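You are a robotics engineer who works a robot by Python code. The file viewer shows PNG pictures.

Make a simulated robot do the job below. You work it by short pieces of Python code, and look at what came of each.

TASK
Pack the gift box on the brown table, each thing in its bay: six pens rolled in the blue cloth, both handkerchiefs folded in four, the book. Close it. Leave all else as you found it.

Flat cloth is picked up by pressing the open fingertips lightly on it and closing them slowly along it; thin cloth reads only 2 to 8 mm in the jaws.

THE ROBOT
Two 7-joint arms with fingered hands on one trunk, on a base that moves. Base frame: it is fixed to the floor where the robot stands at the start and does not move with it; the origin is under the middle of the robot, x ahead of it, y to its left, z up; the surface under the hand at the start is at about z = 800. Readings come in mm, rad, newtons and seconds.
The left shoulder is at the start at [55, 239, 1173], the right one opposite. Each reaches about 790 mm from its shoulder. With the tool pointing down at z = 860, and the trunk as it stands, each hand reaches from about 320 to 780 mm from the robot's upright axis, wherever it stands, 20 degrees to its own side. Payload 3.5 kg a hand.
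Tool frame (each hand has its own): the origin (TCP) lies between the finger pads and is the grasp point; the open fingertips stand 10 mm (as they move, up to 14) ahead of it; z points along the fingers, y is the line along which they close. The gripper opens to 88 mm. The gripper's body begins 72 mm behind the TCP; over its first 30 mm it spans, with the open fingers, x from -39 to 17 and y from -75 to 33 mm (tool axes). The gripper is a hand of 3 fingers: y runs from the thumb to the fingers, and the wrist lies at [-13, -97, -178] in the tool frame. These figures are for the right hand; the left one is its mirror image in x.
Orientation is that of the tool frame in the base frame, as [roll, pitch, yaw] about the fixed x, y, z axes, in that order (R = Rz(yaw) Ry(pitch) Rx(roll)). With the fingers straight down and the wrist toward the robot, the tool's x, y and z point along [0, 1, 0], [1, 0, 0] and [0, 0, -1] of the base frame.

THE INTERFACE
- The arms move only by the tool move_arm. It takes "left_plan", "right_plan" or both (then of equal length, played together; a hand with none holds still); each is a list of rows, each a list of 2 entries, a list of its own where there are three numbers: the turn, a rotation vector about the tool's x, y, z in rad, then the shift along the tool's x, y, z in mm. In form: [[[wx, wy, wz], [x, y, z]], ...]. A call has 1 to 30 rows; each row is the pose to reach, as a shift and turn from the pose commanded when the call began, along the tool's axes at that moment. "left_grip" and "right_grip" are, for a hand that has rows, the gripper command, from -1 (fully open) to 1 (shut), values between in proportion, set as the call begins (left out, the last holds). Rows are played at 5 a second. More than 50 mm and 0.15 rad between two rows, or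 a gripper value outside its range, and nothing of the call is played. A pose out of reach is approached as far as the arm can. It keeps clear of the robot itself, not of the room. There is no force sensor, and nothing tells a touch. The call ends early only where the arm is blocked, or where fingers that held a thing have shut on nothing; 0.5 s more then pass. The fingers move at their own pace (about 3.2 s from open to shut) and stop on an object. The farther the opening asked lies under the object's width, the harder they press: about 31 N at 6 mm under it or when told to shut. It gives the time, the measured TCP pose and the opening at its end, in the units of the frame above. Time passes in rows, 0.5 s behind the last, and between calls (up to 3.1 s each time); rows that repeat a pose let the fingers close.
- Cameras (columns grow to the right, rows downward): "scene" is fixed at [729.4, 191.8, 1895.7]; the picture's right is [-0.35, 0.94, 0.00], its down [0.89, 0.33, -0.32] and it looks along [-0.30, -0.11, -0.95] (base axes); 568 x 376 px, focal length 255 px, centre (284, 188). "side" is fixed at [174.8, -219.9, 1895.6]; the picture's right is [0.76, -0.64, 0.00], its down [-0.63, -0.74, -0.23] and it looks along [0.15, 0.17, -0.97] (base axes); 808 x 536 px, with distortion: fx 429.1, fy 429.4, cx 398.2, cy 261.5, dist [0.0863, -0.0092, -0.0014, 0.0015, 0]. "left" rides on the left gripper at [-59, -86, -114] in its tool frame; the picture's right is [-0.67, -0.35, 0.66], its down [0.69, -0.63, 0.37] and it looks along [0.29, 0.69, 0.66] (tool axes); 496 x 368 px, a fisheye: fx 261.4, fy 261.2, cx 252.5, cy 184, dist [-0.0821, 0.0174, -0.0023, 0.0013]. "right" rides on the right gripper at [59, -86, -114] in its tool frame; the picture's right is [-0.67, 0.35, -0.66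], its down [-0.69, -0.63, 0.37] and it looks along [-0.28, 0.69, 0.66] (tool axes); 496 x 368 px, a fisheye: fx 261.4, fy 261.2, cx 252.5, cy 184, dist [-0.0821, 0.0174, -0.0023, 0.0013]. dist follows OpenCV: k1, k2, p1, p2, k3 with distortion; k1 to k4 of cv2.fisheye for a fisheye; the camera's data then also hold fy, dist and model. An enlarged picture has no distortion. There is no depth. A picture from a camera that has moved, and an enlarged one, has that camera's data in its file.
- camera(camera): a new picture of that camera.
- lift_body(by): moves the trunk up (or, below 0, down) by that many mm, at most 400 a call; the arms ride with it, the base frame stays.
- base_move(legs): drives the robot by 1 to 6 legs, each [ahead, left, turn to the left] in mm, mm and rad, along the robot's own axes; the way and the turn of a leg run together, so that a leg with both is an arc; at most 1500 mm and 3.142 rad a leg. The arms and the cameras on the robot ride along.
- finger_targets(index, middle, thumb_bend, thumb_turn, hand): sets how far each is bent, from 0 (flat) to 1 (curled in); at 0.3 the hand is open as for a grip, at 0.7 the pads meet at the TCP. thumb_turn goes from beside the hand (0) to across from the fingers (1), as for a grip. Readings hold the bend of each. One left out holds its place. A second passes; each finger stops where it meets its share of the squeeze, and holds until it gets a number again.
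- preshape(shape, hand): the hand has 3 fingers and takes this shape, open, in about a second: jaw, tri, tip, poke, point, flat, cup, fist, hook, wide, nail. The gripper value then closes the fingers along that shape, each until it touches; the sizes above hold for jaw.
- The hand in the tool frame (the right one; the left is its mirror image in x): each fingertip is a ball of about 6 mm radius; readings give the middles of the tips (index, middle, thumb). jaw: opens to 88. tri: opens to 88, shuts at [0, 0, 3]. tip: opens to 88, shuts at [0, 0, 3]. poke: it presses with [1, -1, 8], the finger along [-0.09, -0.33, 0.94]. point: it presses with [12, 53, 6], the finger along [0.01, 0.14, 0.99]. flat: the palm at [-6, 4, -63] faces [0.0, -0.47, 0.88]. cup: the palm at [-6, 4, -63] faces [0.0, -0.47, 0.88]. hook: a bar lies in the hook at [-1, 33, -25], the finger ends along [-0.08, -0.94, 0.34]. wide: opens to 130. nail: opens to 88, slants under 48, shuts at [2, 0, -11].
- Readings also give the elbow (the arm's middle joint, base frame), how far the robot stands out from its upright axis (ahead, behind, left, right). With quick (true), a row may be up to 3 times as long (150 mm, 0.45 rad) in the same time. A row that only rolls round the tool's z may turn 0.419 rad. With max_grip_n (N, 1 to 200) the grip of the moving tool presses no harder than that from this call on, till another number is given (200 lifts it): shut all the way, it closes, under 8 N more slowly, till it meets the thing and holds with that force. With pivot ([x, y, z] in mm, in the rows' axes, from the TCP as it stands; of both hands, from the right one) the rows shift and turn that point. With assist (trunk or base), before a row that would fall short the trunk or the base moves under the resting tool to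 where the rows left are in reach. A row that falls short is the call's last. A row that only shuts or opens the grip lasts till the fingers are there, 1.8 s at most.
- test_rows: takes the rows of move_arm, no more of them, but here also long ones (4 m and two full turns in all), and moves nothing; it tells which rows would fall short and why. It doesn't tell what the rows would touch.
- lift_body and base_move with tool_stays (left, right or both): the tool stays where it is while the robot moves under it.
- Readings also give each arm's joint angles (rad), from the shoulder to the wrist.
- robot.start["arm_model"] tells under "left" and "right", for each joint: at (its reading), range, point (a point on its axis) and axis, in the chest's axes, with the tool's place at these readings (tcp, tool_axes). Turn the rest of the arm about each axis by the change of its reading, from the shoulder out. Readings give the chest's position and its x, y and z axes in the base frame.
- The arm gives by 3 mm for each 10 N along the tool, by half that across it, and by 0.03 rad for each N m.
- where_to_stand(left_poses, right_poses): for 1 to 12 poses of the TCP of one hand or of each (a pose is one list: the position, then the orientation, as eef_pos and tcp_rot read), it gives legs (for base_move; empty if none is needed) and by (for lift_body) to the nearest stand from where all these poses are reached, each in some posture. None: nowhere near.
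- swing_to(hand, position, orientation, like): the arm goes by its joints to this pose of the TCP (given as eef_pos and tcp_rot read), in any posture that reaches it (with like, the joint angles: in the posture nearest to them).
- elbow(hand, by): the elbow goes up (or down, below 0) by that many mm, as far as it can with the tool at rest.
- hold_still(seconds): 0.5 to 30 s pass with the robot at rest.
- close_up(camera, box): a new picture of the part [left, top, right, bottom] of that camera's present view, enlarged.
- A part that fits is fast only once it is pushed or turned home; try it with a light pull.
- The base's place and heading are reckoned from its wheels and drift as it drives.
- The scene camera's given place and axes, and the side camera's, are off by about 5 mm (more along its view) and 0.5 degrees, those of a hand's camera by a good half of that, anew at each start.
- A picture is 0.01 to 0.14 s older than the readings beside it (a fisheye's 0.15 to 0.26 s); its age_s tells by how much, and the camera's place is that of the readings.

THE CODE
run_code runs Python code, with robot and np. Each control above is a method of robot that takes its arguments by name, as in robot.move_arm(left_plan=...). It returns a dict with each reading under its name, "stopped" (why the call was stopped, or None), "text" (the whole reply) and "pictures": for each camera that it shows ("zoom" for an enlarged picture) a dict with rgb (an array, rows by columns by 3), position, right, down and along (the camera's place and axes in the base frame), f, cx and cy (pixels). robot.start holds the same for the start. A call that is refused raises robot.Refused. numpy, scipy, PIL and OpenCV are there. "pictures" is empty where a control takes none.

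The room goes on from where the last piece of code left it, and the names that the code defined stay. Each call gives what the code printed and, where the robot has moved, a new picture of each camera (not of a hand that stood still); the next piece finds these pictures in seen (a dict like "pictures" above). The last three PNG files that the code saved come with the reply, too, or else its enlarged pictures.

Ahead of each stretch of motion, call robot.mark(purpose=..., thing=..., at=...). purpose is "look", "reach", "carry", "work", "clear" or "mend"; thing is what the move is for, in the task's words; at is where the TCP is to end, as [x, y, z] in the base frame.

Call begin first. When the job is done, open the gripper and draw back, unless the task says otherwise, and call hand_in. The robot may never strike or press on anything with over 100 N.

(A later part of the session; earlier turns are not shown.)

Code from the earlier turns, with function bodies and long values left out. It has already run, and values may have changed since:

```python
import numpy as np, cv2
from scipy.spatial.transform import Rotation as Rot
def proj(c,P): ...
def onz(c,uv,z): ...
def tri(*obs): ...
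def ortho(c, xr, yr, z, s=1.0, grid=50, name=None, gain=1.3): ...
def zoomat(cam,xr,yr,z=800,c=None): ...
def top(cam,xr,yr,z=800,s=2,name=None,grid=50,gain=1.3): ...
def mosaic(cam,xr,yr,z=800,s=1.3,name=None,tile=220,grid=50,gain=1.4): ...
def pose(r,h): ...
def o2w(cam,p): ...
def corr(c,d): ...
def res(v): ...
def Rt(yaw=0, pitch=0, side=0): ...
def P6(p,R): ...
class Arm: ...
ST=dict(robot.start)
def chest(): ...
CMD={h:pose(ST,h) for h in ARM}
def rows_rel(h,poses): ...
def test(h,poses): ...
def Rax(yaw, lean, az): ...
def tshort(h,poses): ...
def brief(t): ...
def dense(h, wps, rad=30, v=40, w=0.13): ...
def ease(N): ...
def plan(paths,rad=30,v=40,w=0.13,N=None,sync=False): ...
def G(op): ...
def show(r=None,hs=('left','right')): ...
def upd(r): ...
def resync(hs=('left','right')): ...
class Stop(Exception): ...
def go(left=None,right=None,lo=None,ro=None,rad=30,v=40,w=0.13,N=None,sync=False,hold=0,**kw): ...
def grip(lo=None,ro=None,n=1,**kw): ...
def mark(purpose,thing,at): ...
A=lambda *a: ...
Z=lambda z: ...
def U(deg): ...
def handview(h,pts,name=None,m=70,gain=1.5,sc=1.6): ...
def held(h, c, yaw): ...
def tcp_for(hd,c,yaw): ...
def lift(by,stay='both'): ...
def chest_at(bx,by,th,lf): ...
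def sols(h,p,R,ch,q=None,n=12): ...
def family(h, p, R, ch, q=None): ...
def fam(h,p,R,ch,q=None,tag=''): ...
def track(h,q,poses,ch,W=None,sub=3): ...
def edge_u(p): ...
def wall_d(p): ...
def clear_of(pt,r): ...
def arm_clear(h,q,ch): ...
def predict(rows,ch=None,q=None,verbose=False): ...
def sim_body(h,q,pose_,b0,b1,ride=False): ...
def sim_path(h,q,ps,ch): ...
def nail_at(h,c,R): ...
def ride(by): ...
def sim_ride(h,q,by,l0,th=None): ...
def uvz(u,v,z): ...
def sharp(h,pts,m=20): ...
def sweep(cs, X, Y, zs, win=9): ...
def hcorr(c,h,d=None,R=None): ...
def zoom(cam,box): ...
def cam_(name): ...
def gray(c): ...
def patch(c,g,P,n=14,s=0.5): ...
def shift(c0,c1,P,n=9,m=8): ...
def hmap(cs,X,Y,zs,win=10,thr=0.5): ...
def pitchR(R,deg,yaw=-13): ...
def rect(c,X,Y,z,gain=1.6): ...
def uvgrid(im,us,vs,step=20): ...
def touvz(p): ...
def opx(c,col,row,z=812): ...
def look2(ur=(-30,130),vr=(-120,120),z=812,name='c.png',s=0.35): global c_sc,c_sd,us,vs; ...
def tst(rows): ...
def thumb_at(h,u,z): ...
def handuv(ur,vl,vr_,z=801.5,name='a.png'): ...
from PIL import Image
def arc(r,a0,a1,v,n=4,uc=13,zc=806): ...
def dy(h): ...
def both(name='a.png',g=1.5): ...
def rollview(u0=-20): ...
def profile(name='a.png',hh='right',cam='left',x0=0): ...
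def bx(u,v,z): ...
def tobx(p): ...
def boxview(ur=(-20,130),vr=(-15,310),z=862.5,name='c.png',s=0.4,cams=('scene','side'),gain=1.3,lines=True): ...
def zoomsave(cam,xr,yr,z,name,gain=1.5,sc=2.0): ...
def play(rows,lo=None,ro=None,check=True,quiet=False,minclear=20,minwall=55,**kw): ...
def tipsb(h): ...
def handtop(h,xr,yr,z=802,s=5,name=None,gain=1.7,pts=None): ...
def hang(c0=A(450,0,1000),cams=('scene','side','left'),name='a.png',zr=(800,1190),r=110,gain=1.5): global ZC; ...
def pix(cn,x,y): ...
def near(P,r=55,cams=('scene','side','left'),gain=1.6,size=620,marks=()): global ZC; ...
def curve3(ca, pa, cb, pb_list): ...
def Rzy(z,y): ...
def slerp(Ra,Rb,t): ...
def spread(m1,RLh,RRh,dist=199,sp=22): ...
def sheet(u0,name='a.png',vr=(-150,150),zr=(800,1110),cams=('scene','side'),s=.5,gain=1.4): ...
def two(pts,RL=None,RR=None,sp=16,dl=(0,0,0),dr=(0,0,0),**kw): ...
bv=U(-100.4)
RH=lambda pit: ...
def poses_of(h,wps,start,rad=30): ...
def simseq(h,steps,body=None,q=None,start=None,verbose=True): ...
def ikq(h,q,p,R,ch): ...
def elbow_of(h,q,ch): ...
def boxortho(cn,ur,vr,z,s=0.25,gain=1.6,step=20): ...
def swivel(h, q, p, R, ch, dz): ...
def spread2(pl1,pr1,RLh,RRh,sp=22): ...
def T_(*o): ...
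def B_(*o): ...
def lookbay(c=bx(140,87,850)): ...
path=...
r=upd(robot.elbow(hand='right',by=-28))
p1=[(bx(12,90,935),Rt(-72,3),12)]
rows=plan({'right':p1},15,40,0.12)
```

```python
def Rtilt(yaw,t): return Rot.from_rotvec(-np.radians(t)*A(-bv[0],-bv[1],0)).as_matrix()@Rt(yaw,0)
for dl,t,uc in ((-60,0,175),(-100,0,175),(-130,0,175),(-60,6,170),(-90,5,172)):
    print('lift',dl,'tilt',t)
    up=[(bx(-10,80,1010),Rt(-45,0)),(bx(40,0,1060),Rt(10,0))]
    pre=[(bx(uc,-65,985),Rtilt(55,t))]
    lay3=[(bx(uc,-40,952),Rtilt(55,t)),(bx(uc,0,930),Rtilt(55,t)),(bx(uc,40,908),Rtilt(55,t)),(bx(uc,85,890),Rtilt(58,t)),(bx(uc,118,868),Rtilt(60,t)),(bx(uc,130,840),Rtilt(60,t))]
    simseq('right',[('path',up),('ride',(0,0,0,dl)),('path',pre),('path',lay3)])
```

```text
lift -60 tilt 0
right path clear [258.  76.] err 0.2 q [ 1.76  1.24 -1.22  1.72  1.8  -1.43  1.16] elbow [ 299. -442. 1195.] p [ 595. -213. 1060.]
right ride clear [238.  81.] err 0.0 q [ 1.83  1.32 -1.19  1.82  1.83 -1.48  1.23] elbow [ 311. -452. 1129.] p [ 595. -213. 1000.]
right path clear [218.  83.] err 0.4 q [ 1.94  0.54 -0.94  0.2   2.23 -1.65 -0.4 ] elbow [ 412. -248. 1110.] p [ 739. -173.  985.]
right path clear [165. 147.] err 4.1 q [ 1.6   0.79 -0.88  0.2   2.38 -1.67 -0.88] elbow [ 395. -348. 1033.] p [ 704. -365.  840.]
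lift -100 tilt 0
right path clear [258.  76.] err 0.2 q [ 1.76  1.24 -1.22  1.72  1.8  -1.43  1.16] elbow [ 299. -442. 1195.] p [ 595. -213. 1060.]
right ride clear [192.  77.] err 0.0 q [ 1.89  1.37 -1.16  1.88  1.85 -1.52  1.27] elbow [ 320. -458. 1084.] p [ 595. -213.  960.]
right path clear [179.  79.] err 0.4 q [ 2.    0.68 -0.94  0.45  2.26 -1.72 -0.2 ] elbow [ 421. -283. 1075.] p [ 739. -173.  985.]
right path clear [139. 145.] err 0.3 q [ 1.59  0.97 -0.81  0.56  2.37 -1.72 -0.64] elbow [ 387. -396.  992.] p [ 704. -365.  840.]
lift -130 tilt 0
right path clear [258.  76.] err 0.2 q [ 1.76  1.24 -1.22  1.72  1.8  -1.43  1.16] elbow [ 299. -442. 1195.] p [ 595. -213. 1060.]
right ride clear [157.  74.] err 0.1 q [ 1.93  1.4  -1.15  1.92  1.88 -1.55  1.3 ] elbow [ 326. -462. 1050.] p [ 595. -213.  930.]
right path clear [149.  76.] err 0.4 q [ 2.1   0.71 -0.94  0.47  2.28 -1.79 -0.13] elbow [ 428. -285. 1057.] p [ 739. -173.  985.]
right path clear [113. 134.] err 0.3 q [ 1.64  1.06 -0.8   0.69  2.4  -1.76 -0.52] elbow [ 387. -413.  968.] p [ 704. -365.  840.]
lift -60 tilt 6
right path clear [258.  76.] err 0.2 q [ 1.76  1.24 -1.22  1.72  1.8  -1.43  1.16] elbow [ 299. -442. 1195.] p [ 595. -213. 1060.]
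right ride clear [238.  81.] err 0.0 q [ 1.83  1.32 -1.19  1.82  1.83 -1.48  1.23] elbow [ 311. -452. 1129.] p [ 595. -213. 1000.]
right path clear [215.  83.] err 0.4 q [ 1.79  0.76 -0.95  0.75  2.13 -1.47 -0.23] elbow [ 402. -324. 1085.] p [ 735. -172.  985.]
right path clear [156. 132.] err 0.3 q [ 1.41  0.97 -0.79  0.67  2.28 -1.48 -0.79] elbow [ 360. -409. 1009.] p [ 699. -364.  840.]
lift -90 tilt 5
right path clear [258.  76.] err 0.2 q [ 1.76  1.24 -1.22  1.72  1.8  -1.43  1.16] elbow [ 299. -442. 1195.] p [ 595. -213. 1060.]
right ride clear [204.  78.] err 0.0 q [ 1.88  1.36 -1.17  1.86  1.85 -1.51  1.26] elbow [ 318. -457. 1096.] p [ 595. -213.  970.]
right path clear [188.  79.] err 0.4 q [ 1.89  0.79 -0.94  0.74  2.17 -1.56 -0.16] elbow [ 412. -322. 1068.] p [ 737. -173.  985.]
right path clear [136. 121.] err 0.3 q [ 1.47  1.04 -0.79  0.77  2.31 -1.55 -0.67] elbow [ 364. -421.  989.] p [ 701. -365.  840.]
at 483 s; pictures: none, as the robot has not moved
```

```python
up=[(bx(-5,75,1000),Rt(-64,2),18),(bx(20,-15,1050),Rt(-20,0)),(bx(75,-70,1085),Rt(30,0)),(bx(110,-70,1085),Rt(55,0))]
lp=[(A(470,350,1040),Rt(-10,20))]
rows=plan({'right':up,'left':lp},40,36,0.13); predict(rows,verbose=True); print(tst(rows),len(rows['right']))
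t=2;uc=175
lay3=[(bx(uc,-65,985),Rtilt(55,t)),(bx(uc,-40,952),Rtilt(55,t)),(bx(uc,0,930),Rtilt(55,t)),(bx(uc,40,908),Rtilt(55,t)),(bx(uc,85,890),Rtilt(58,t)),(bx(uc,118,868),Rtilt(60,t)),(bx(uc,130,840),Rtilt(60,t))]
simseq('right',[('path',[p[:2] for p in up]),('ride',(0,0,0,-100)),('path',lay3)])
simseq('left',[('path',lp),('ride',(0,0,0,-100)),('ride',(0,0,0,-40))]);
```

```text
right table/wall clearance [262. 119.] end elbow [ 372. -320. 1167.] q [ 1.74  0.73 -0.88  0.79  2.18 -1.65 -0.04] max err 0.2
left table/wall clearance [246. 858.] end elbow [  83.  541. 1131.] q [-0.22  1.61  0.61  2.25  1.46 -0.99  0.94] max err 0.3
OK 22
right path clear [260. 119.] err 0.4 q [ 1.75  0.77 -0.92  0.84  2.21 -1.63 -0.02] elbow [ 374. -329. 1168.] p [ 676. -157. 1085.]
right ride clear [175. 180.] err 0.1 q [ 1.84  0.94 -0.9   1.14  2.22 -1.64  0.16] elbow [ 398. -369. 1051.] p [ 676. -157.  985.]
right path clear [131. 139.] err 0.3 q [ 1.54  1.   -0.74  0.66  2.31 -1.68 -0.63] elbow [ 379. -407.  984.] p [ 704. -365.  840.]
left path clear [253. 861.] err 0.0 q [-0.25  1.61  0.65  2.25  1.47 -0.99  0.93] elbow [  82.  539. 1130.] p [ 470.  350. 1040.]
left ride clear [205. 862.] err 0.1 q [-0.27  1.46  0.95  2.36  1.6  -1.18  0.92] elbow [ 95. 540. 984.] p [470. 350. 940.]
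left ride clear [163. 867.] err 0.0 q [-0.27  1.42  1.06  2.39  1.66 -1.23  0.92] elbow [101. 539. 930.] p [470. 350. 900.]
at 483 s; pictures: scene, side
```

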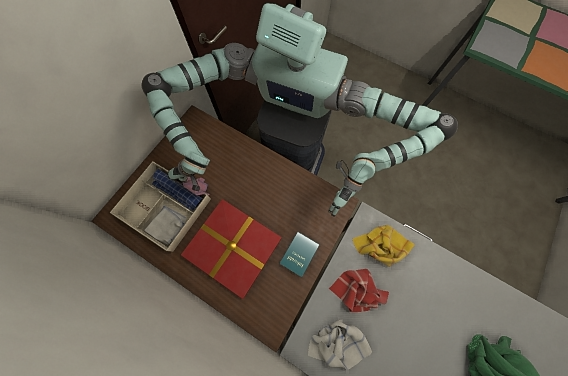

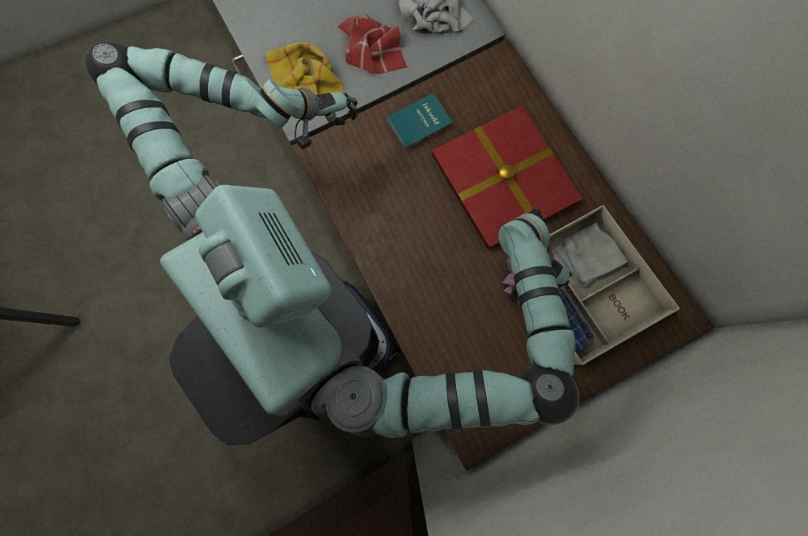

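```python
mark('mend','pink handkerchief',bx(110,-70,985))
play(rows)
r=ride(-100); LF=-160
print(dy('right'),tobx(CMD['right'][0]))
P=pose(ST,'right')[0]
near(P-Z(55),r=95,cams=('scene','side'),size=560)
z=zoom('right',[70,130,320,368]); Image.fromarray(np.clip(z['rgb']*1.9,0,255).astype(np.uint8)).resize((800,800),Image.LANCZOS).save('c.png')
z['s']=800/z['rgb'].shape[0]; ZC['right']=z; print(z['rgb'].shape)
```

```text
right p [ 676.6 -156.8 1083.9] err [ 0.2 -0.1 -1.1] rot 0.003 open 0.0 elbow [373.0, -320.0, 1155.0] q [1.69, 0.71, -0.75, 0.82, 2.09, -1.71, 0.0] 
    tips [[672.8, -152.9, 1081.5], [685.9, -159.6, 1080.5], [671.7, -165.2, 1079.4]]
left p [ 470.5  350.8 1039.4] err [ 0.5  0.8 -0.6] rot 0.006 open 15.6 elbow [81.0, 541.0, 1130.0] q [-0.22, 1.61, 0.61, 2.25, 1.46, -1.0, 0.94] 
    tips [[483.3, 344.2, 1041.5], [484.6, 357.6, 1041.2], [458.2, 353.2, 1033.0]]
t 488.3 stopped None chest [27.0, 0.1, 1114.9]
left p [468.6 350.3 940.8] err [0. 0. 0.] rot 0.0 open 15.6 elbow [99.0, 541.0, 972.0] q [-0.24, 1.43, 0.99, 2.38, 1.64, -1.24, 0.93] 
    tips [[481.4, 343.7, 942.9], [482.7, 357.1, 942.6], [456.3, 352.7, 934.4]]
right p [ 675.1 -156.5  985.9] err [0. 0. 0.] rot 0.0 open 0.0 elbow [410.0, -357.0, 1015.0] q [1.75, 0.86, -0.61, 1.17, 2.09, -1.85, 0.29] 
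    tips [[671.4, -152.6, 983.5], [684.3, -159.4, 982.5], [670.2, -164.9, 981.4]]
t 490.2 stopped None chest [74.6, -0.6, 998.7]
[-91.0, 364.0]
(np.float64(11.7), np.float64(14.5)) [108.655 -69.964 985.9  ]
(496, 496, 3)
at 492 s; pictures: scene, right, left, side, a.png, b.png, c.png
```

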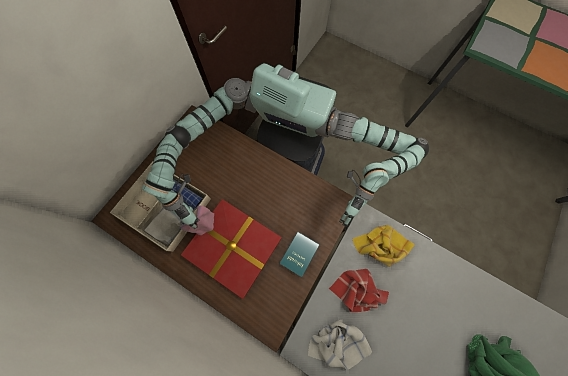

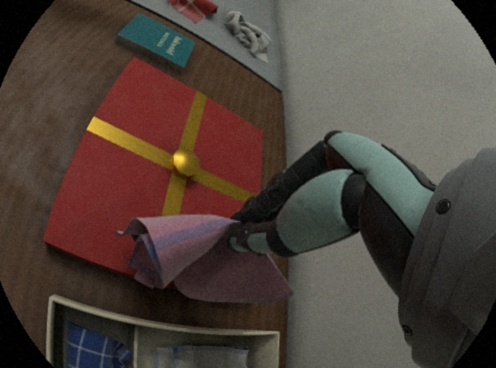

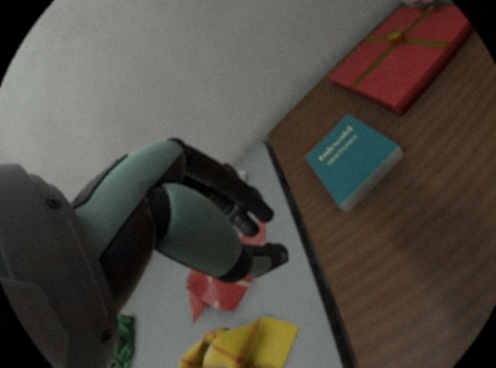

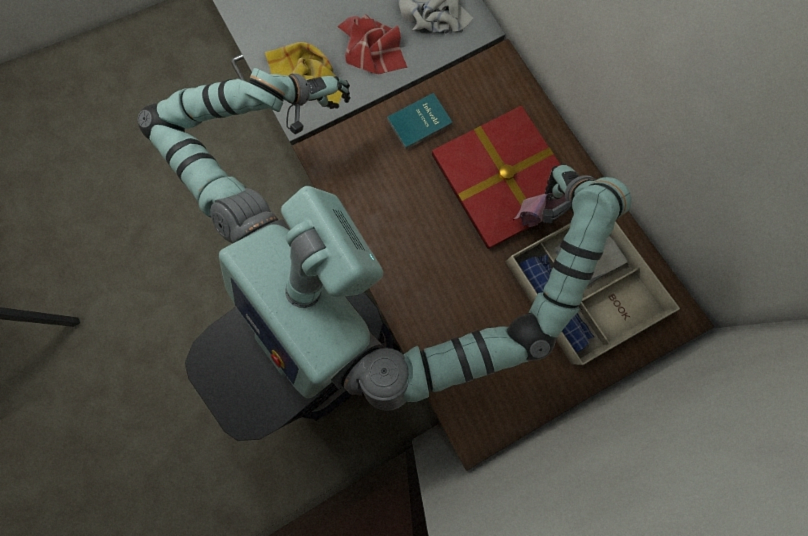

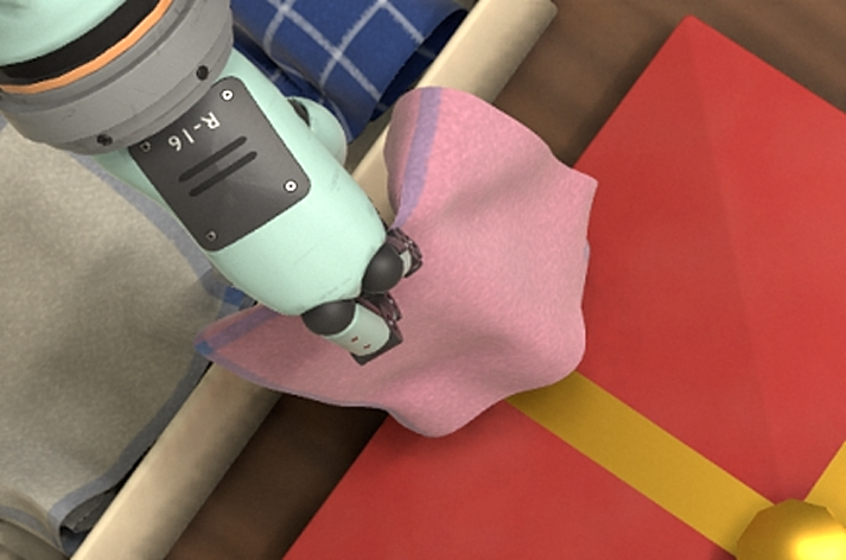

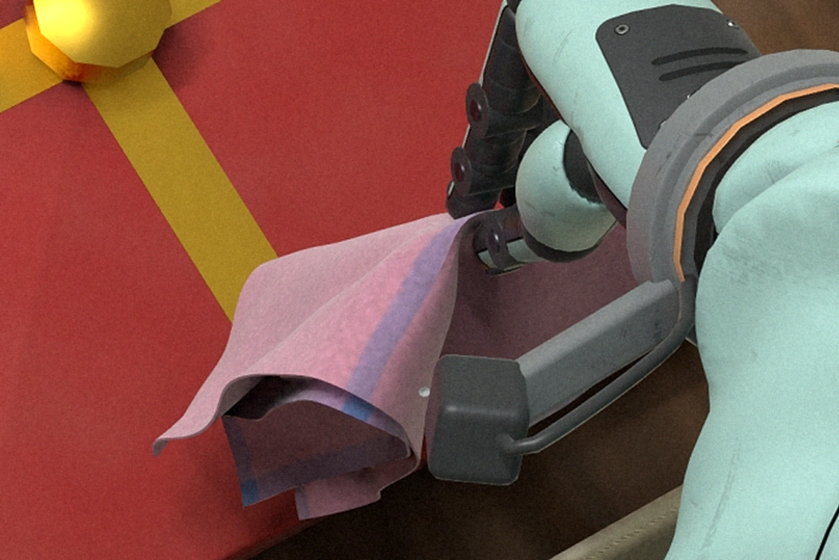

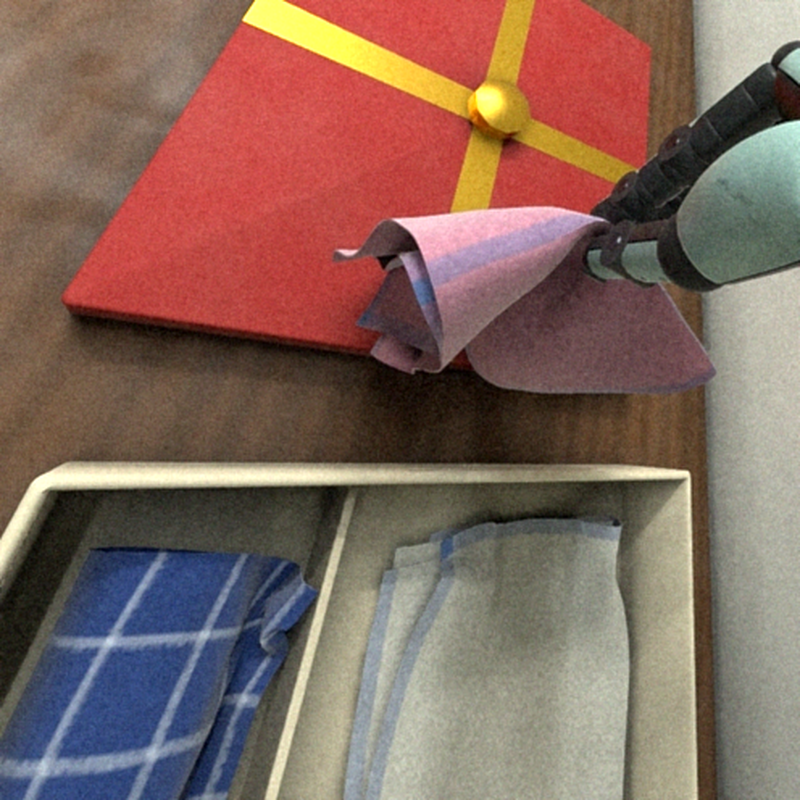

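```python
mark('carry','pink handkerchief',bx(175,130,840))
t=2;uc=176
p1=[(bx(uc-6,-66,982),Rtilt(55,t),18),(bx(uc,-44,956),Rtilt(55,t),12),(bx(uc,-4,934),Rtilt(55,t),12),(bx(uc,36,910),Rtilt(55,t),12)]
rows=plan({'right':p1},15,40,0.13); predict(rows,verbose=True); print(tst(rows))
play(rows)
print(dy('right'))
def look3(P):
    near(P,r=95,cams=('scene','side'),size=560)
    z=zoom('right',[60,110,320,368]); Image.fromarray(np.clip(z['rgb']*1.9,0,255).astype(np.uint8)).resize((800,800),Image.LANCZOS).save('c.png')
    z['s']=800/z['rgb'].shape[0]; ZC['right']=z
look3(bx(uc,0,880))
```

```text
right table/wall clearance [134. 176.] end elbow [ 402. -373.  987.] q [ 1.63  0.88 -0.51  0.84  2.03 -1.78 -0.2 ] max err 0.2
OK
right p [ 723.6 -273.2  907.6] err [ 1.4 -0.3 -2.4] rot 0.004 open 0.0 elbow [402.0, -375.0, 984.0] q [1.62, 0.88, -0.5, 0.86, 2.02, -1.79, -0.19] 
    tips [[719.9, -269.4, 905.0], [733.0, -276.0, 904.5], [718.9, -281.7, 903.0]]
t 495.3 stopped None chest [75.4, -0.6, 998.8]
(np.float64(11.7), np.float64(14.5))
at 495 s; pictures: scene, right, side, a.png, b.png, c.png
```

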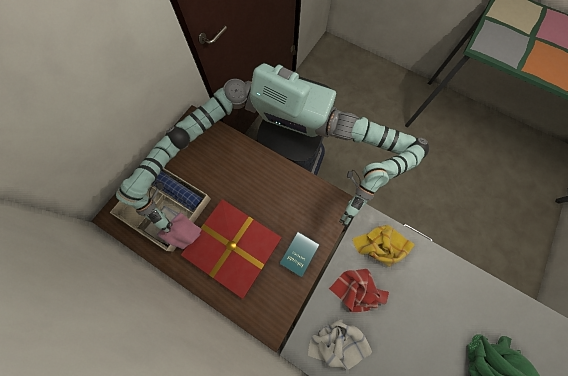

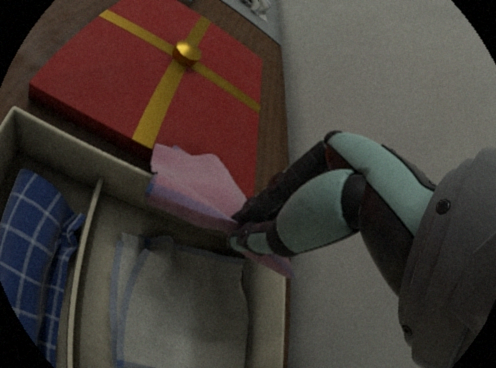

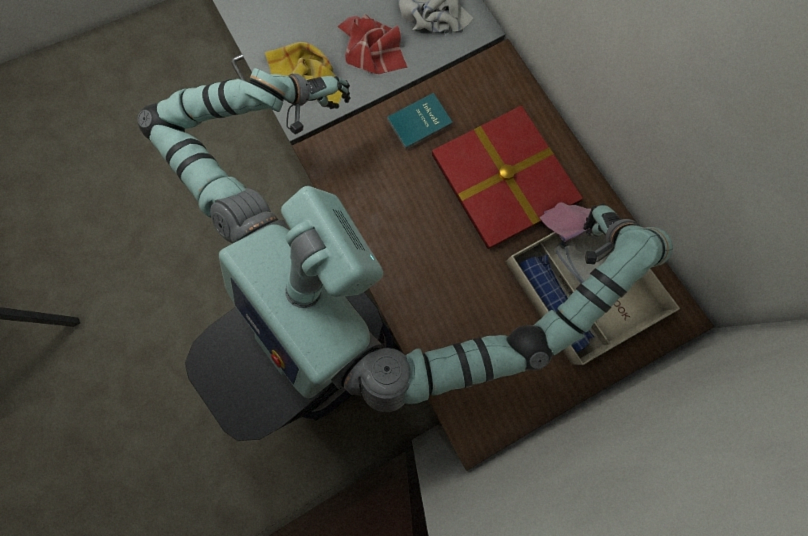

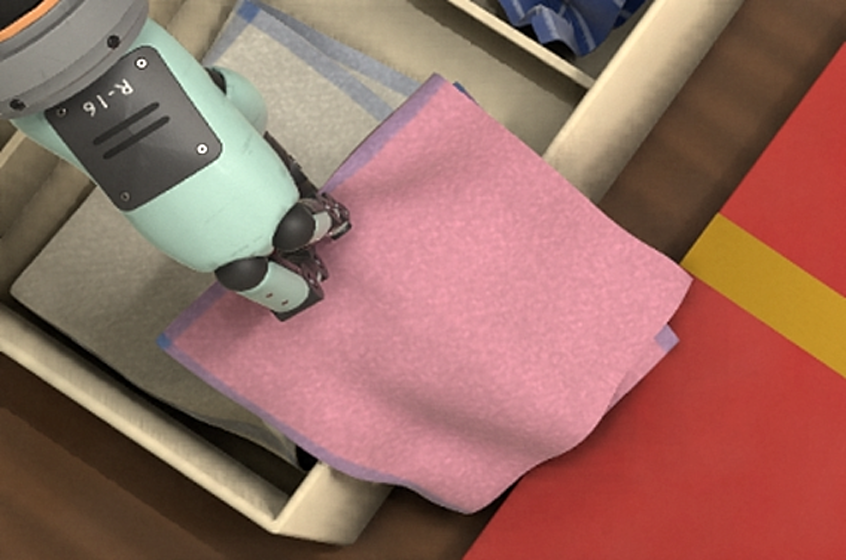

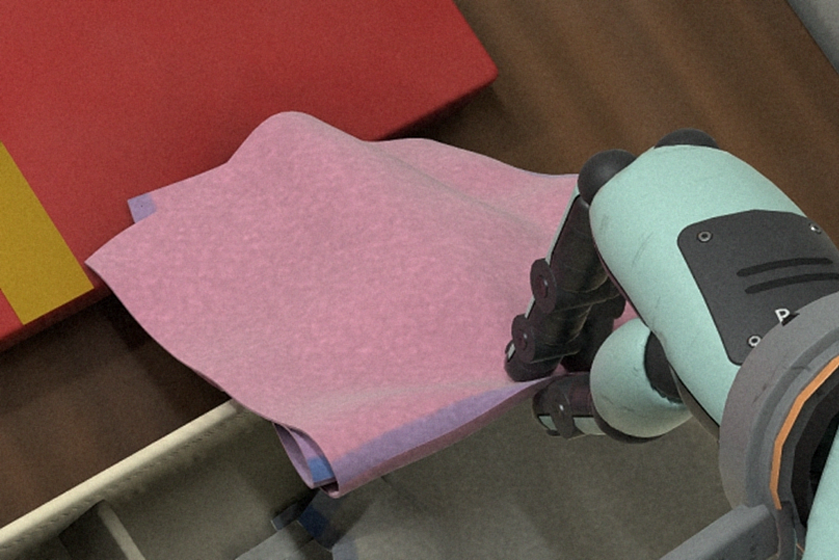

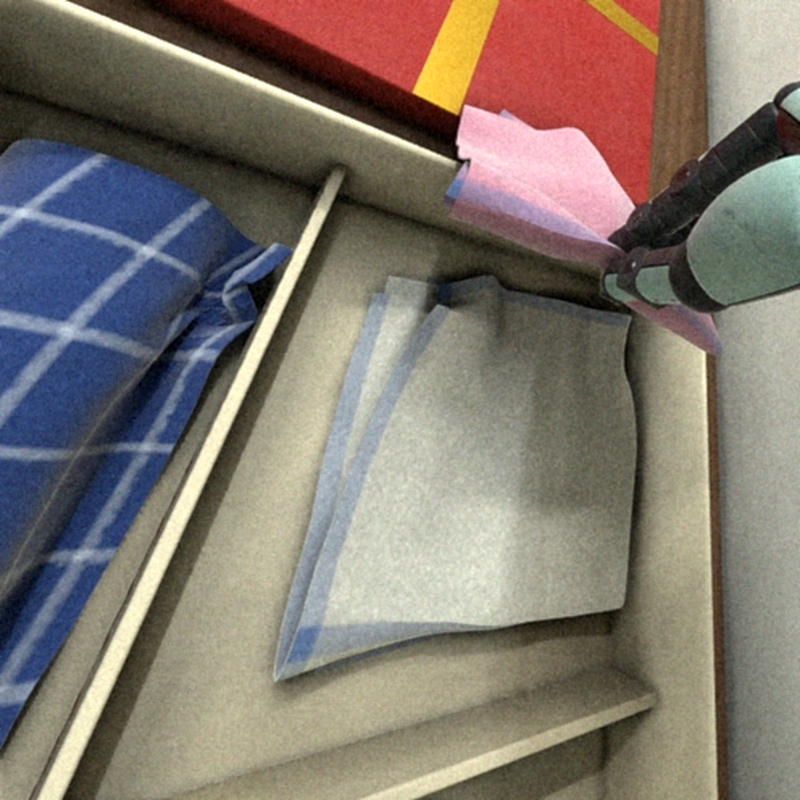

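```python
c=cam_('left'); uv=proj(c,bx(176,-20,870)); print(uv)
z=zoom('left',[max(0,uv[0]-45),max(0,uv[1]-35),min(496,uv[0]+45),min(368,uv[1]+45)]); Image.fromarray(np.clip(z['rgb']*1.9,0,255).astype(np.uint8)).resize((700,700),Image.LANCZOS).save('a.png')
z=zoom('right',[135,130,235,230]); Image.fromarray(np.clip(z['rgb']*1.5,0,255).astype(np.uint8)).resize((800,800),Image.LANCZOS).save('b.png')
for n,o in (('top corner',(pix('scene',692,278),pix('side',86,262))),('under corner',(pix('scene',678,342),pix('side',128,200))),('fold near end',(pix('scene',438,73),pix('side',338,490))),('lobe',(pix('scene',470,513),pix('side',290,112)))):
    print(n,B_(*o))
print(tobx(onz(*pix('scene',158,342),905)))
```

```text
[410.298 -12.366]
top corner (array([130., -54., 825.]), [0.4, 0.4])
under corner (array([150., -63., 824.]), [0.1, 0.1])
fold near end (array([117.,  34., 899.]), [0.6, 0.6])
lobe (array([219., -52., 825.]), [19.3, 19.3])
[232.92   52.238 905.   ]
at 495 s; pictures: a.png, b.png
```

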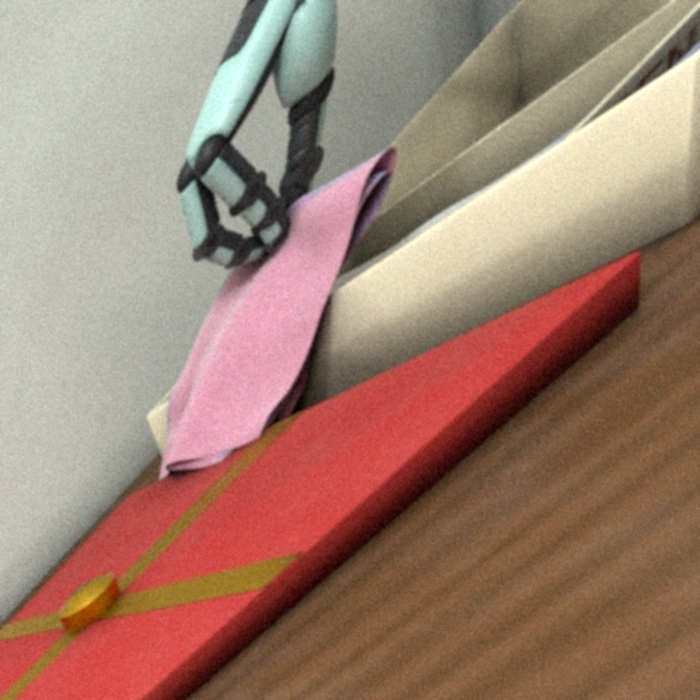

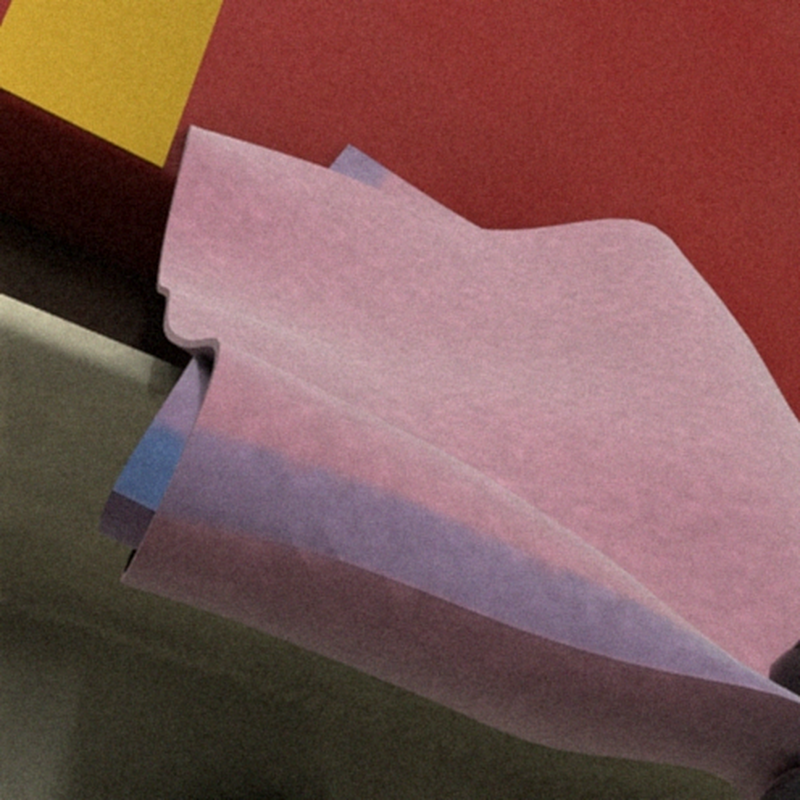

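```python
p1=[(bx(176,76,893),Rtilt(57,t),13),(bx(176,112,874),Rtilt(60,t),12),(bx(176,130,852),Rtilt(62,t),10),(bx(176,135,833),Rtilt(63,t),8)]
rows=plan({'right':p1},15,40,0.13); predict(rows,verbose=True); print(tst(rows))
play(rows)
print(dy('right'))
look3(bx(uc,80,825))
```

```text
right table/wall clearance [112. 139.] end elbow [ 390. -392.  965.] q [ 1.52  0.91 -0.41  0.59  2.1  -1.87 -0.62] max err 0.1
OK
right p [ 707.  -370.8  830.7] err [ 2.7 -0.5 -2.3] rot 0.004 open 0.0 elbow [391.0, -391.0, 964.0] q [1.52, 0.91, -0.39, 0.58, 2.08, -1.87, -0.63] 
    tips [[702.8, -367.5, 828.1], [716.7, -372.3, 827.6], [703.5, -379.9, 826.2]]
t 498.6 stopped None chest [75.4, -0.8, 998.8]
(np.float64(11.7), np.float64(14.5))
at 499 s; pictures: scene, right, side, a.png, b.png, c.png
```

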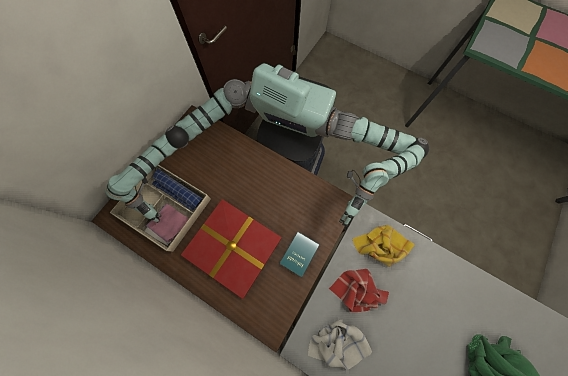

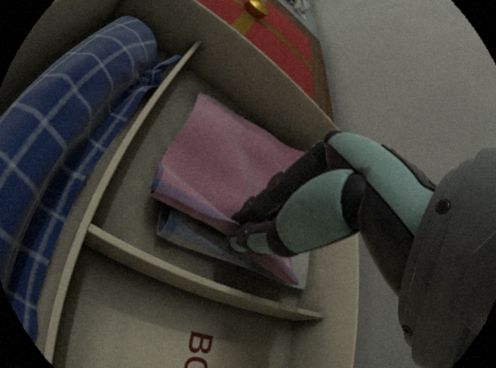

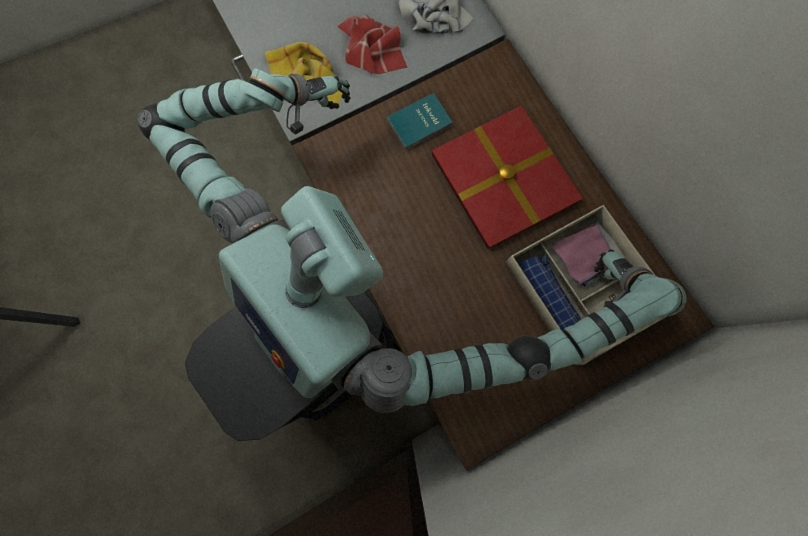

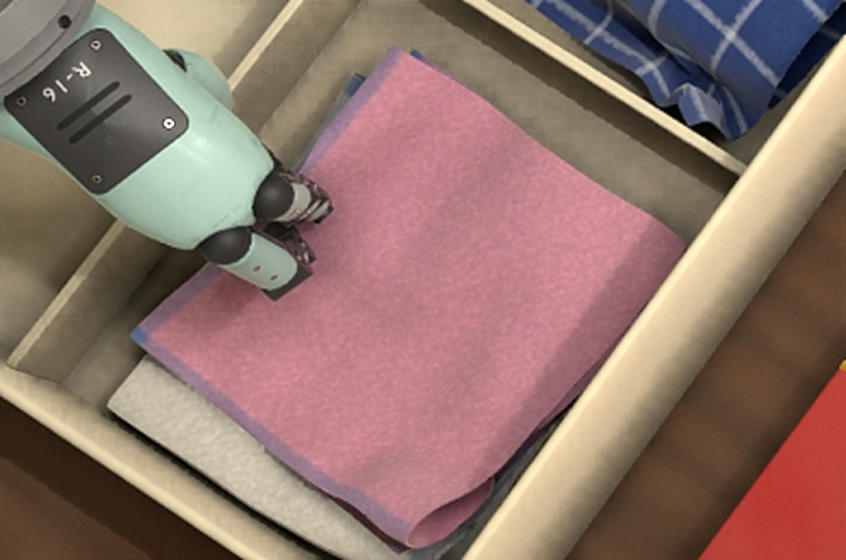

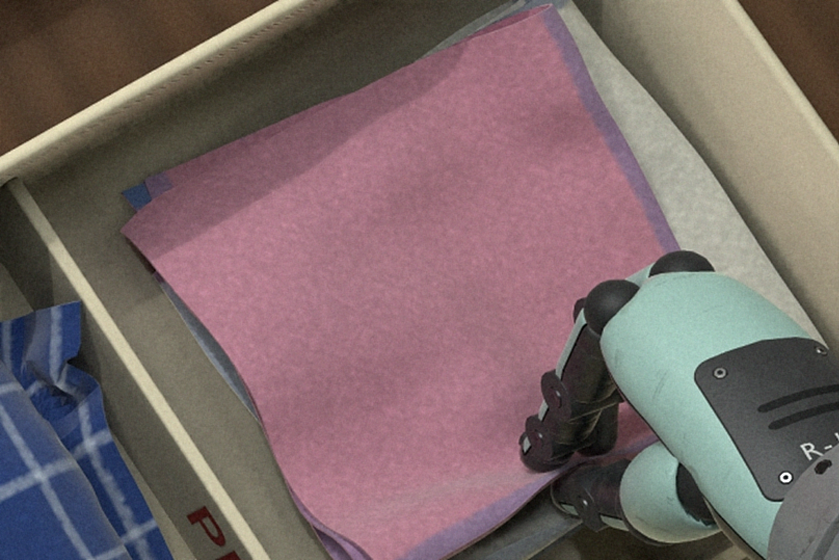

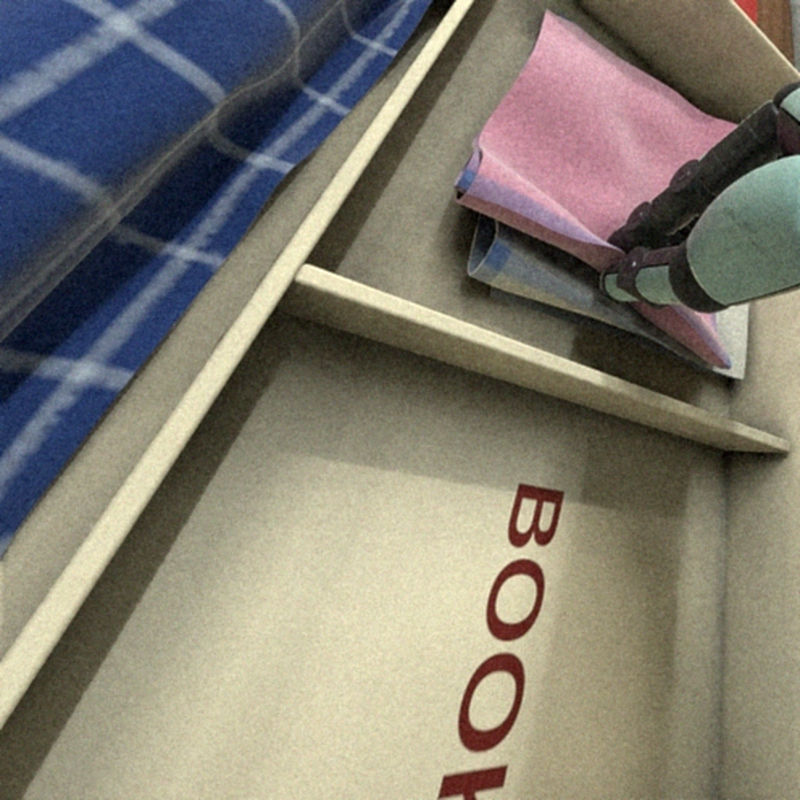

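```python
mark('clear','pink handkerchief',bx(90,60,950))
grip(ro=14,n=1,quiet=True)
p,R=CMD['right']
go(right=[(p+Z(45),None,14),(bx(90,60,950),Rtilt(70,12))],rad=30)
print(dy('right'))
boxview((-10,280),(-10,305),815)
```

```text
right p [ 634.6 -281.3  947.4] err [ 1.3 -0.3 -2.6] rot 0.005 open 13.7 elbow [343.0, -451.0, 970.0] q [1.38, 1.13, -0.36, 1.44, 2.22, -1.83, -0.18] 
    tips [[635.1, -267.4, 943.9], [648.2, -271.7, 946.8], [631.0, -294.8, 943.5]]
t 501.8 stopped None chest [74.4, -0.7, 1001.1]
(np.float64(27.4), np.float64(14.0))
at 502 s; pictures: scene, right, side, c.png
```

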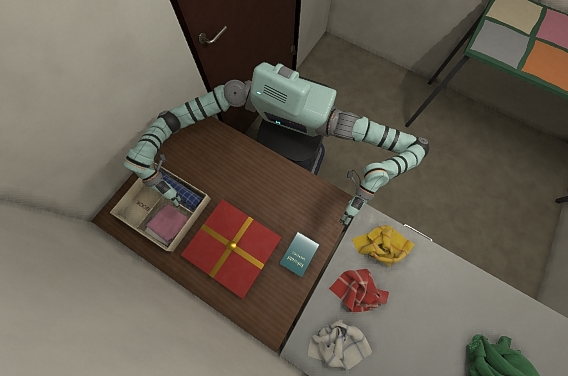

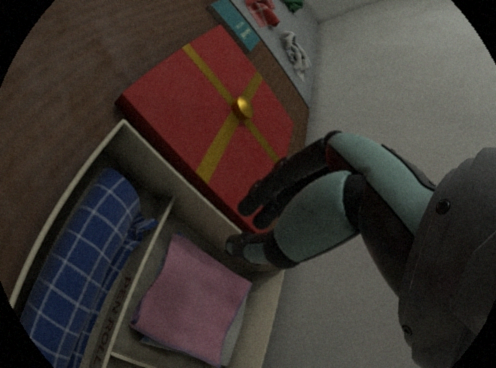

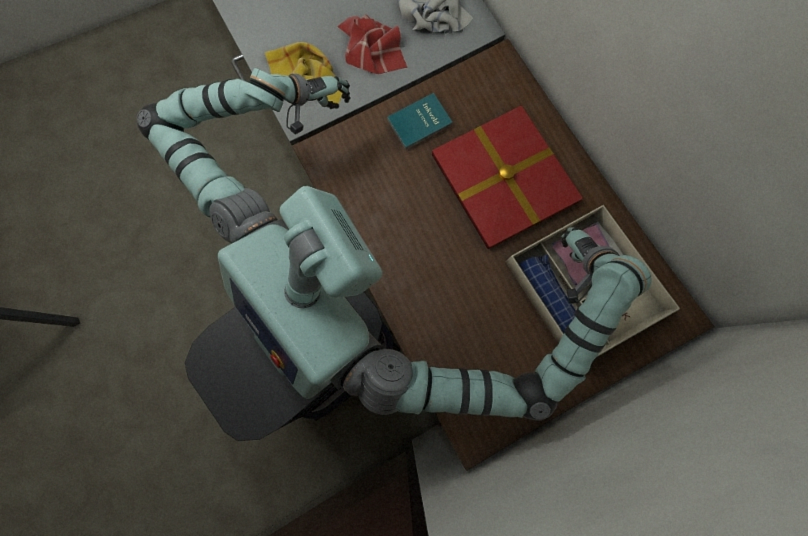

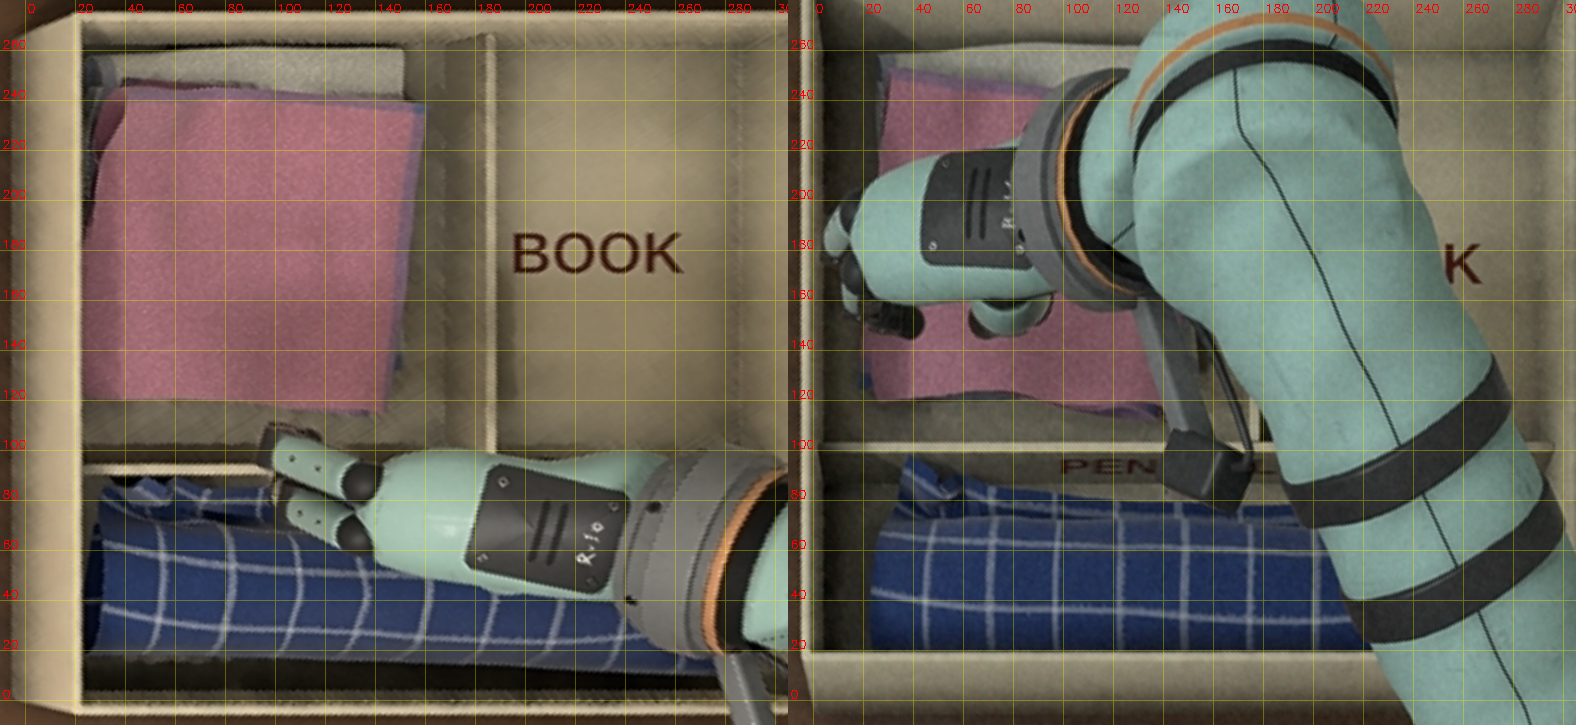

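```python
for v in (295,340,382): print(v, wall_d(bx(150,v,990)))
boxview((-120,360),(240,460),800.7,name='a.png',s=0.6)
print(ST.keys())
```

```text
295 127.91699935155046
340 82.9095373644146
382 40.90257284308788
dict_keys(['stopped', 'text', 'clock', 'left_eef_pos', 'left_tcp_rot', 'left_opening', 'left_shape', 'left_bend', 'left_fingertips', 'left_joint angles', 'left_elbow', 'right_eef_pos', 'right_tcp_rot', 'right_opening', 'right_shape', 'right_bend', 'right_fingertips', 'right_joint angles', 'right_elbow', 'trunk travel left (down, up)', 'robot x, y, heading', 'stands out', 'chest position', 'chest axes', 'pictures', 'arm_model', "left joints allow a turn about the tool's z of", "right joints allow a turn about the tool's z of", 'stopped in row 3 (right hand)', 'stopped in row 9 (right hand)', 'stopped in row 4 (right hand)'])
at 502 s; pictures: a.png
```

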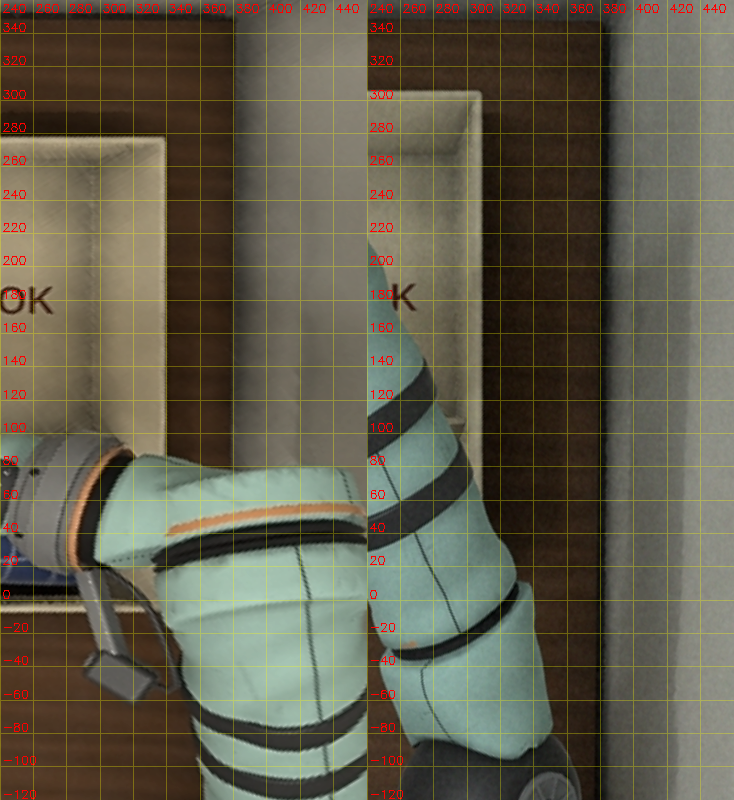

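```python
BKc=A(640.6,240.9,0); 
def Rbook(head,al): 
    ax=A(-np.sin(np.radians(head)),np.cos(np.radians(head)),0)
    return Rot.from_rotvec(-np.radians(al)*ax).as_matrix()@Rt(head+90,0)
print(chest(), chest_at(1.6,-1.4,-0.57,-160))
for dl,al in ((0,25),(0,30),(-40,22),(-60,20),(-60,25)):
    print('--- lift',dl,'tilt',al)
    Rb=Rbook(-9.6,al); Rq=Rbook(-10.4,al)
    simseq('right',[('ride',(0,0,0,dl)),('path',[(A(700,0,920),Rb),(BKc+Z(870),Rb),(BKc+Z(804),Rb)]),('path',[(BKc+Z(880),Rb),(A(745,-30,905),Rb),(A(760,-250,905),Rq),(bx(180,200,895),Rq),(bx(180,200,838),Rq)])])
```

```text
(array([  74.4,   -0.7, 1001.1]), array([[ 0.94 ,  0.014,  0.341],
       [-0.013,  1.   , -0.004],
       [-0.341, -0.   ,  0.94 ]])) (array([  70.696,   -2.087, 1002.66 ]), array([[ 0.947,  0.01 ,  0.322],
       [-0.009,  1.   , -0.003],
       [-0.322,  0.   ,  0.947]]))
--- lift 0 tilt 25
right ride clear [121.  90.] err 0.2 q [ 1.37  1.12 -0.37  1.42  2.22 -1.83 -0.18] elbow [ 343. -449.  974.] p [ 633. -281.  950.]
right path clear [106.  93.] err 0.3 q [ 1.85 -0.17 -0.82  0.5   1.24 -1.03 -0.3 ] elbow [376. -63. 965.] p [641. 241. 804.]
right path clear [88. 74.] err 0.3 q [ 1.28  1.02 -0.19  0.79  2.07 -1.78 -1.13] elbow [ 348. -437.  941.] p [ 697. -435.  838.]
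--- lift 0 tilt 30
right ride clear [121.  90.] err 0.2 q [ 1.37  1.12 -0.37  1.42  2.22 -1.83 -0.18] elbow [ 343. -449.  974.] p [ 633. -281.  950.]
right path clear [97. 93.] err 0.3 q [ 1.79 -0.14 -0.85  0.64  1.1  -1.04 -0.2 ] elbow [381. -76. 950.] p [641. 241. 804.]
right path clear [73. 74.] err 0.3 q [ 1.18  1.04 -0.15  0.92  2.05 -1.67 -1.17] elbow [ 333. -449.  926.] p [ 697. -435.  838.]
--- lift -40 tilt 22
right ride clear [76. 83.] err 0.1 q [ 1.4   1.18 -0.34  1.48  2.25 -1.84 -0.14] elbow [ 350. -458.  929.] p [ 633. -281.  910.]
right path clear [74. 86.] err 0.3 q [ 1.95 -0.09 -0.83  0.63  1.36 -1.19 -0.16] elbow [402. -75. 936.] p [641. 241. 804.]
right path clear [64. 74.] err 0.3 q [ 1.4   1.09 -0.21  0.82  2.17 -1.93 -0.96] elbow [ 364. -443.  917.] p [ 697. -435.  838.]
--- lift -60 tilt 20
right ride clear [53. 80.] err 0.1 q [ 1.41  1.2  -0.33  1.51  2.27 -1.84 -0.12] elbow [ 354. -462.  906.] p [ 633. -281.  890.]
right path clear [53. 83.] err 0.3 q [ 2.02 -0.06 -0.82  0.64  1.43 -1.26 -0.12] elbow [411. -76. 926.] p [641. 241. 804.]
right path clear [55. 74.] err 0.3 q [ 1.49  1.12 -0.24  0.8   2.23 -2.03 -0.88] elbow [ 374. -442.  908.] p [ 697. -435.  838.]
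--- lift -60 tilt 25
right ride clear [53. 80.] err 0.1 q [ 1.41  1.2  -0.33  1.51  2.27 -1.84 -0.12] elbow [ 354. -462.  906.] p [ 633. -281.  890.]
right path clear [52. 83.] err 0.3 q [ 1.98 -0.04 -0.85  0.76  1.32 -1.25 -0.06] elbow [416. -85. 915.] p [641. 241. 804.]
right path clear [40. 74.] err 0.3 q [ 1.38  1.14 -0.18  0.94  2.19 -1.92 -0.92] elbow [ 359. -455.  893.] p [ 697. -435.  838.]
at 502 s; pictures: none, as the robot has not moved
```

```python
ims=[]
for cn in ('scene','side'):
    c=zoomat(cn,(530,750),(150,330),816.8); ims.append(ortho(c,(530,750),(150,330),816.8,s=3.5,grid=20))
for im in ims:
    for (x,y) in ((704.5,177.4),(722.3,280),(559.3,201.5),(576.3,305.1)): cv2.circle(im,(int((330-y)*3.5),int((750-x)*3.5)),4,(255,0,0),1)
Image.fromarray(np.hstack(ims)).save('a.png')
print(ST['right_bend'],ST['right_shape'])
```

```text
[0.64, 0.63, 0.64, 1.0] jaw
at 502 s; pictures: a.png
```

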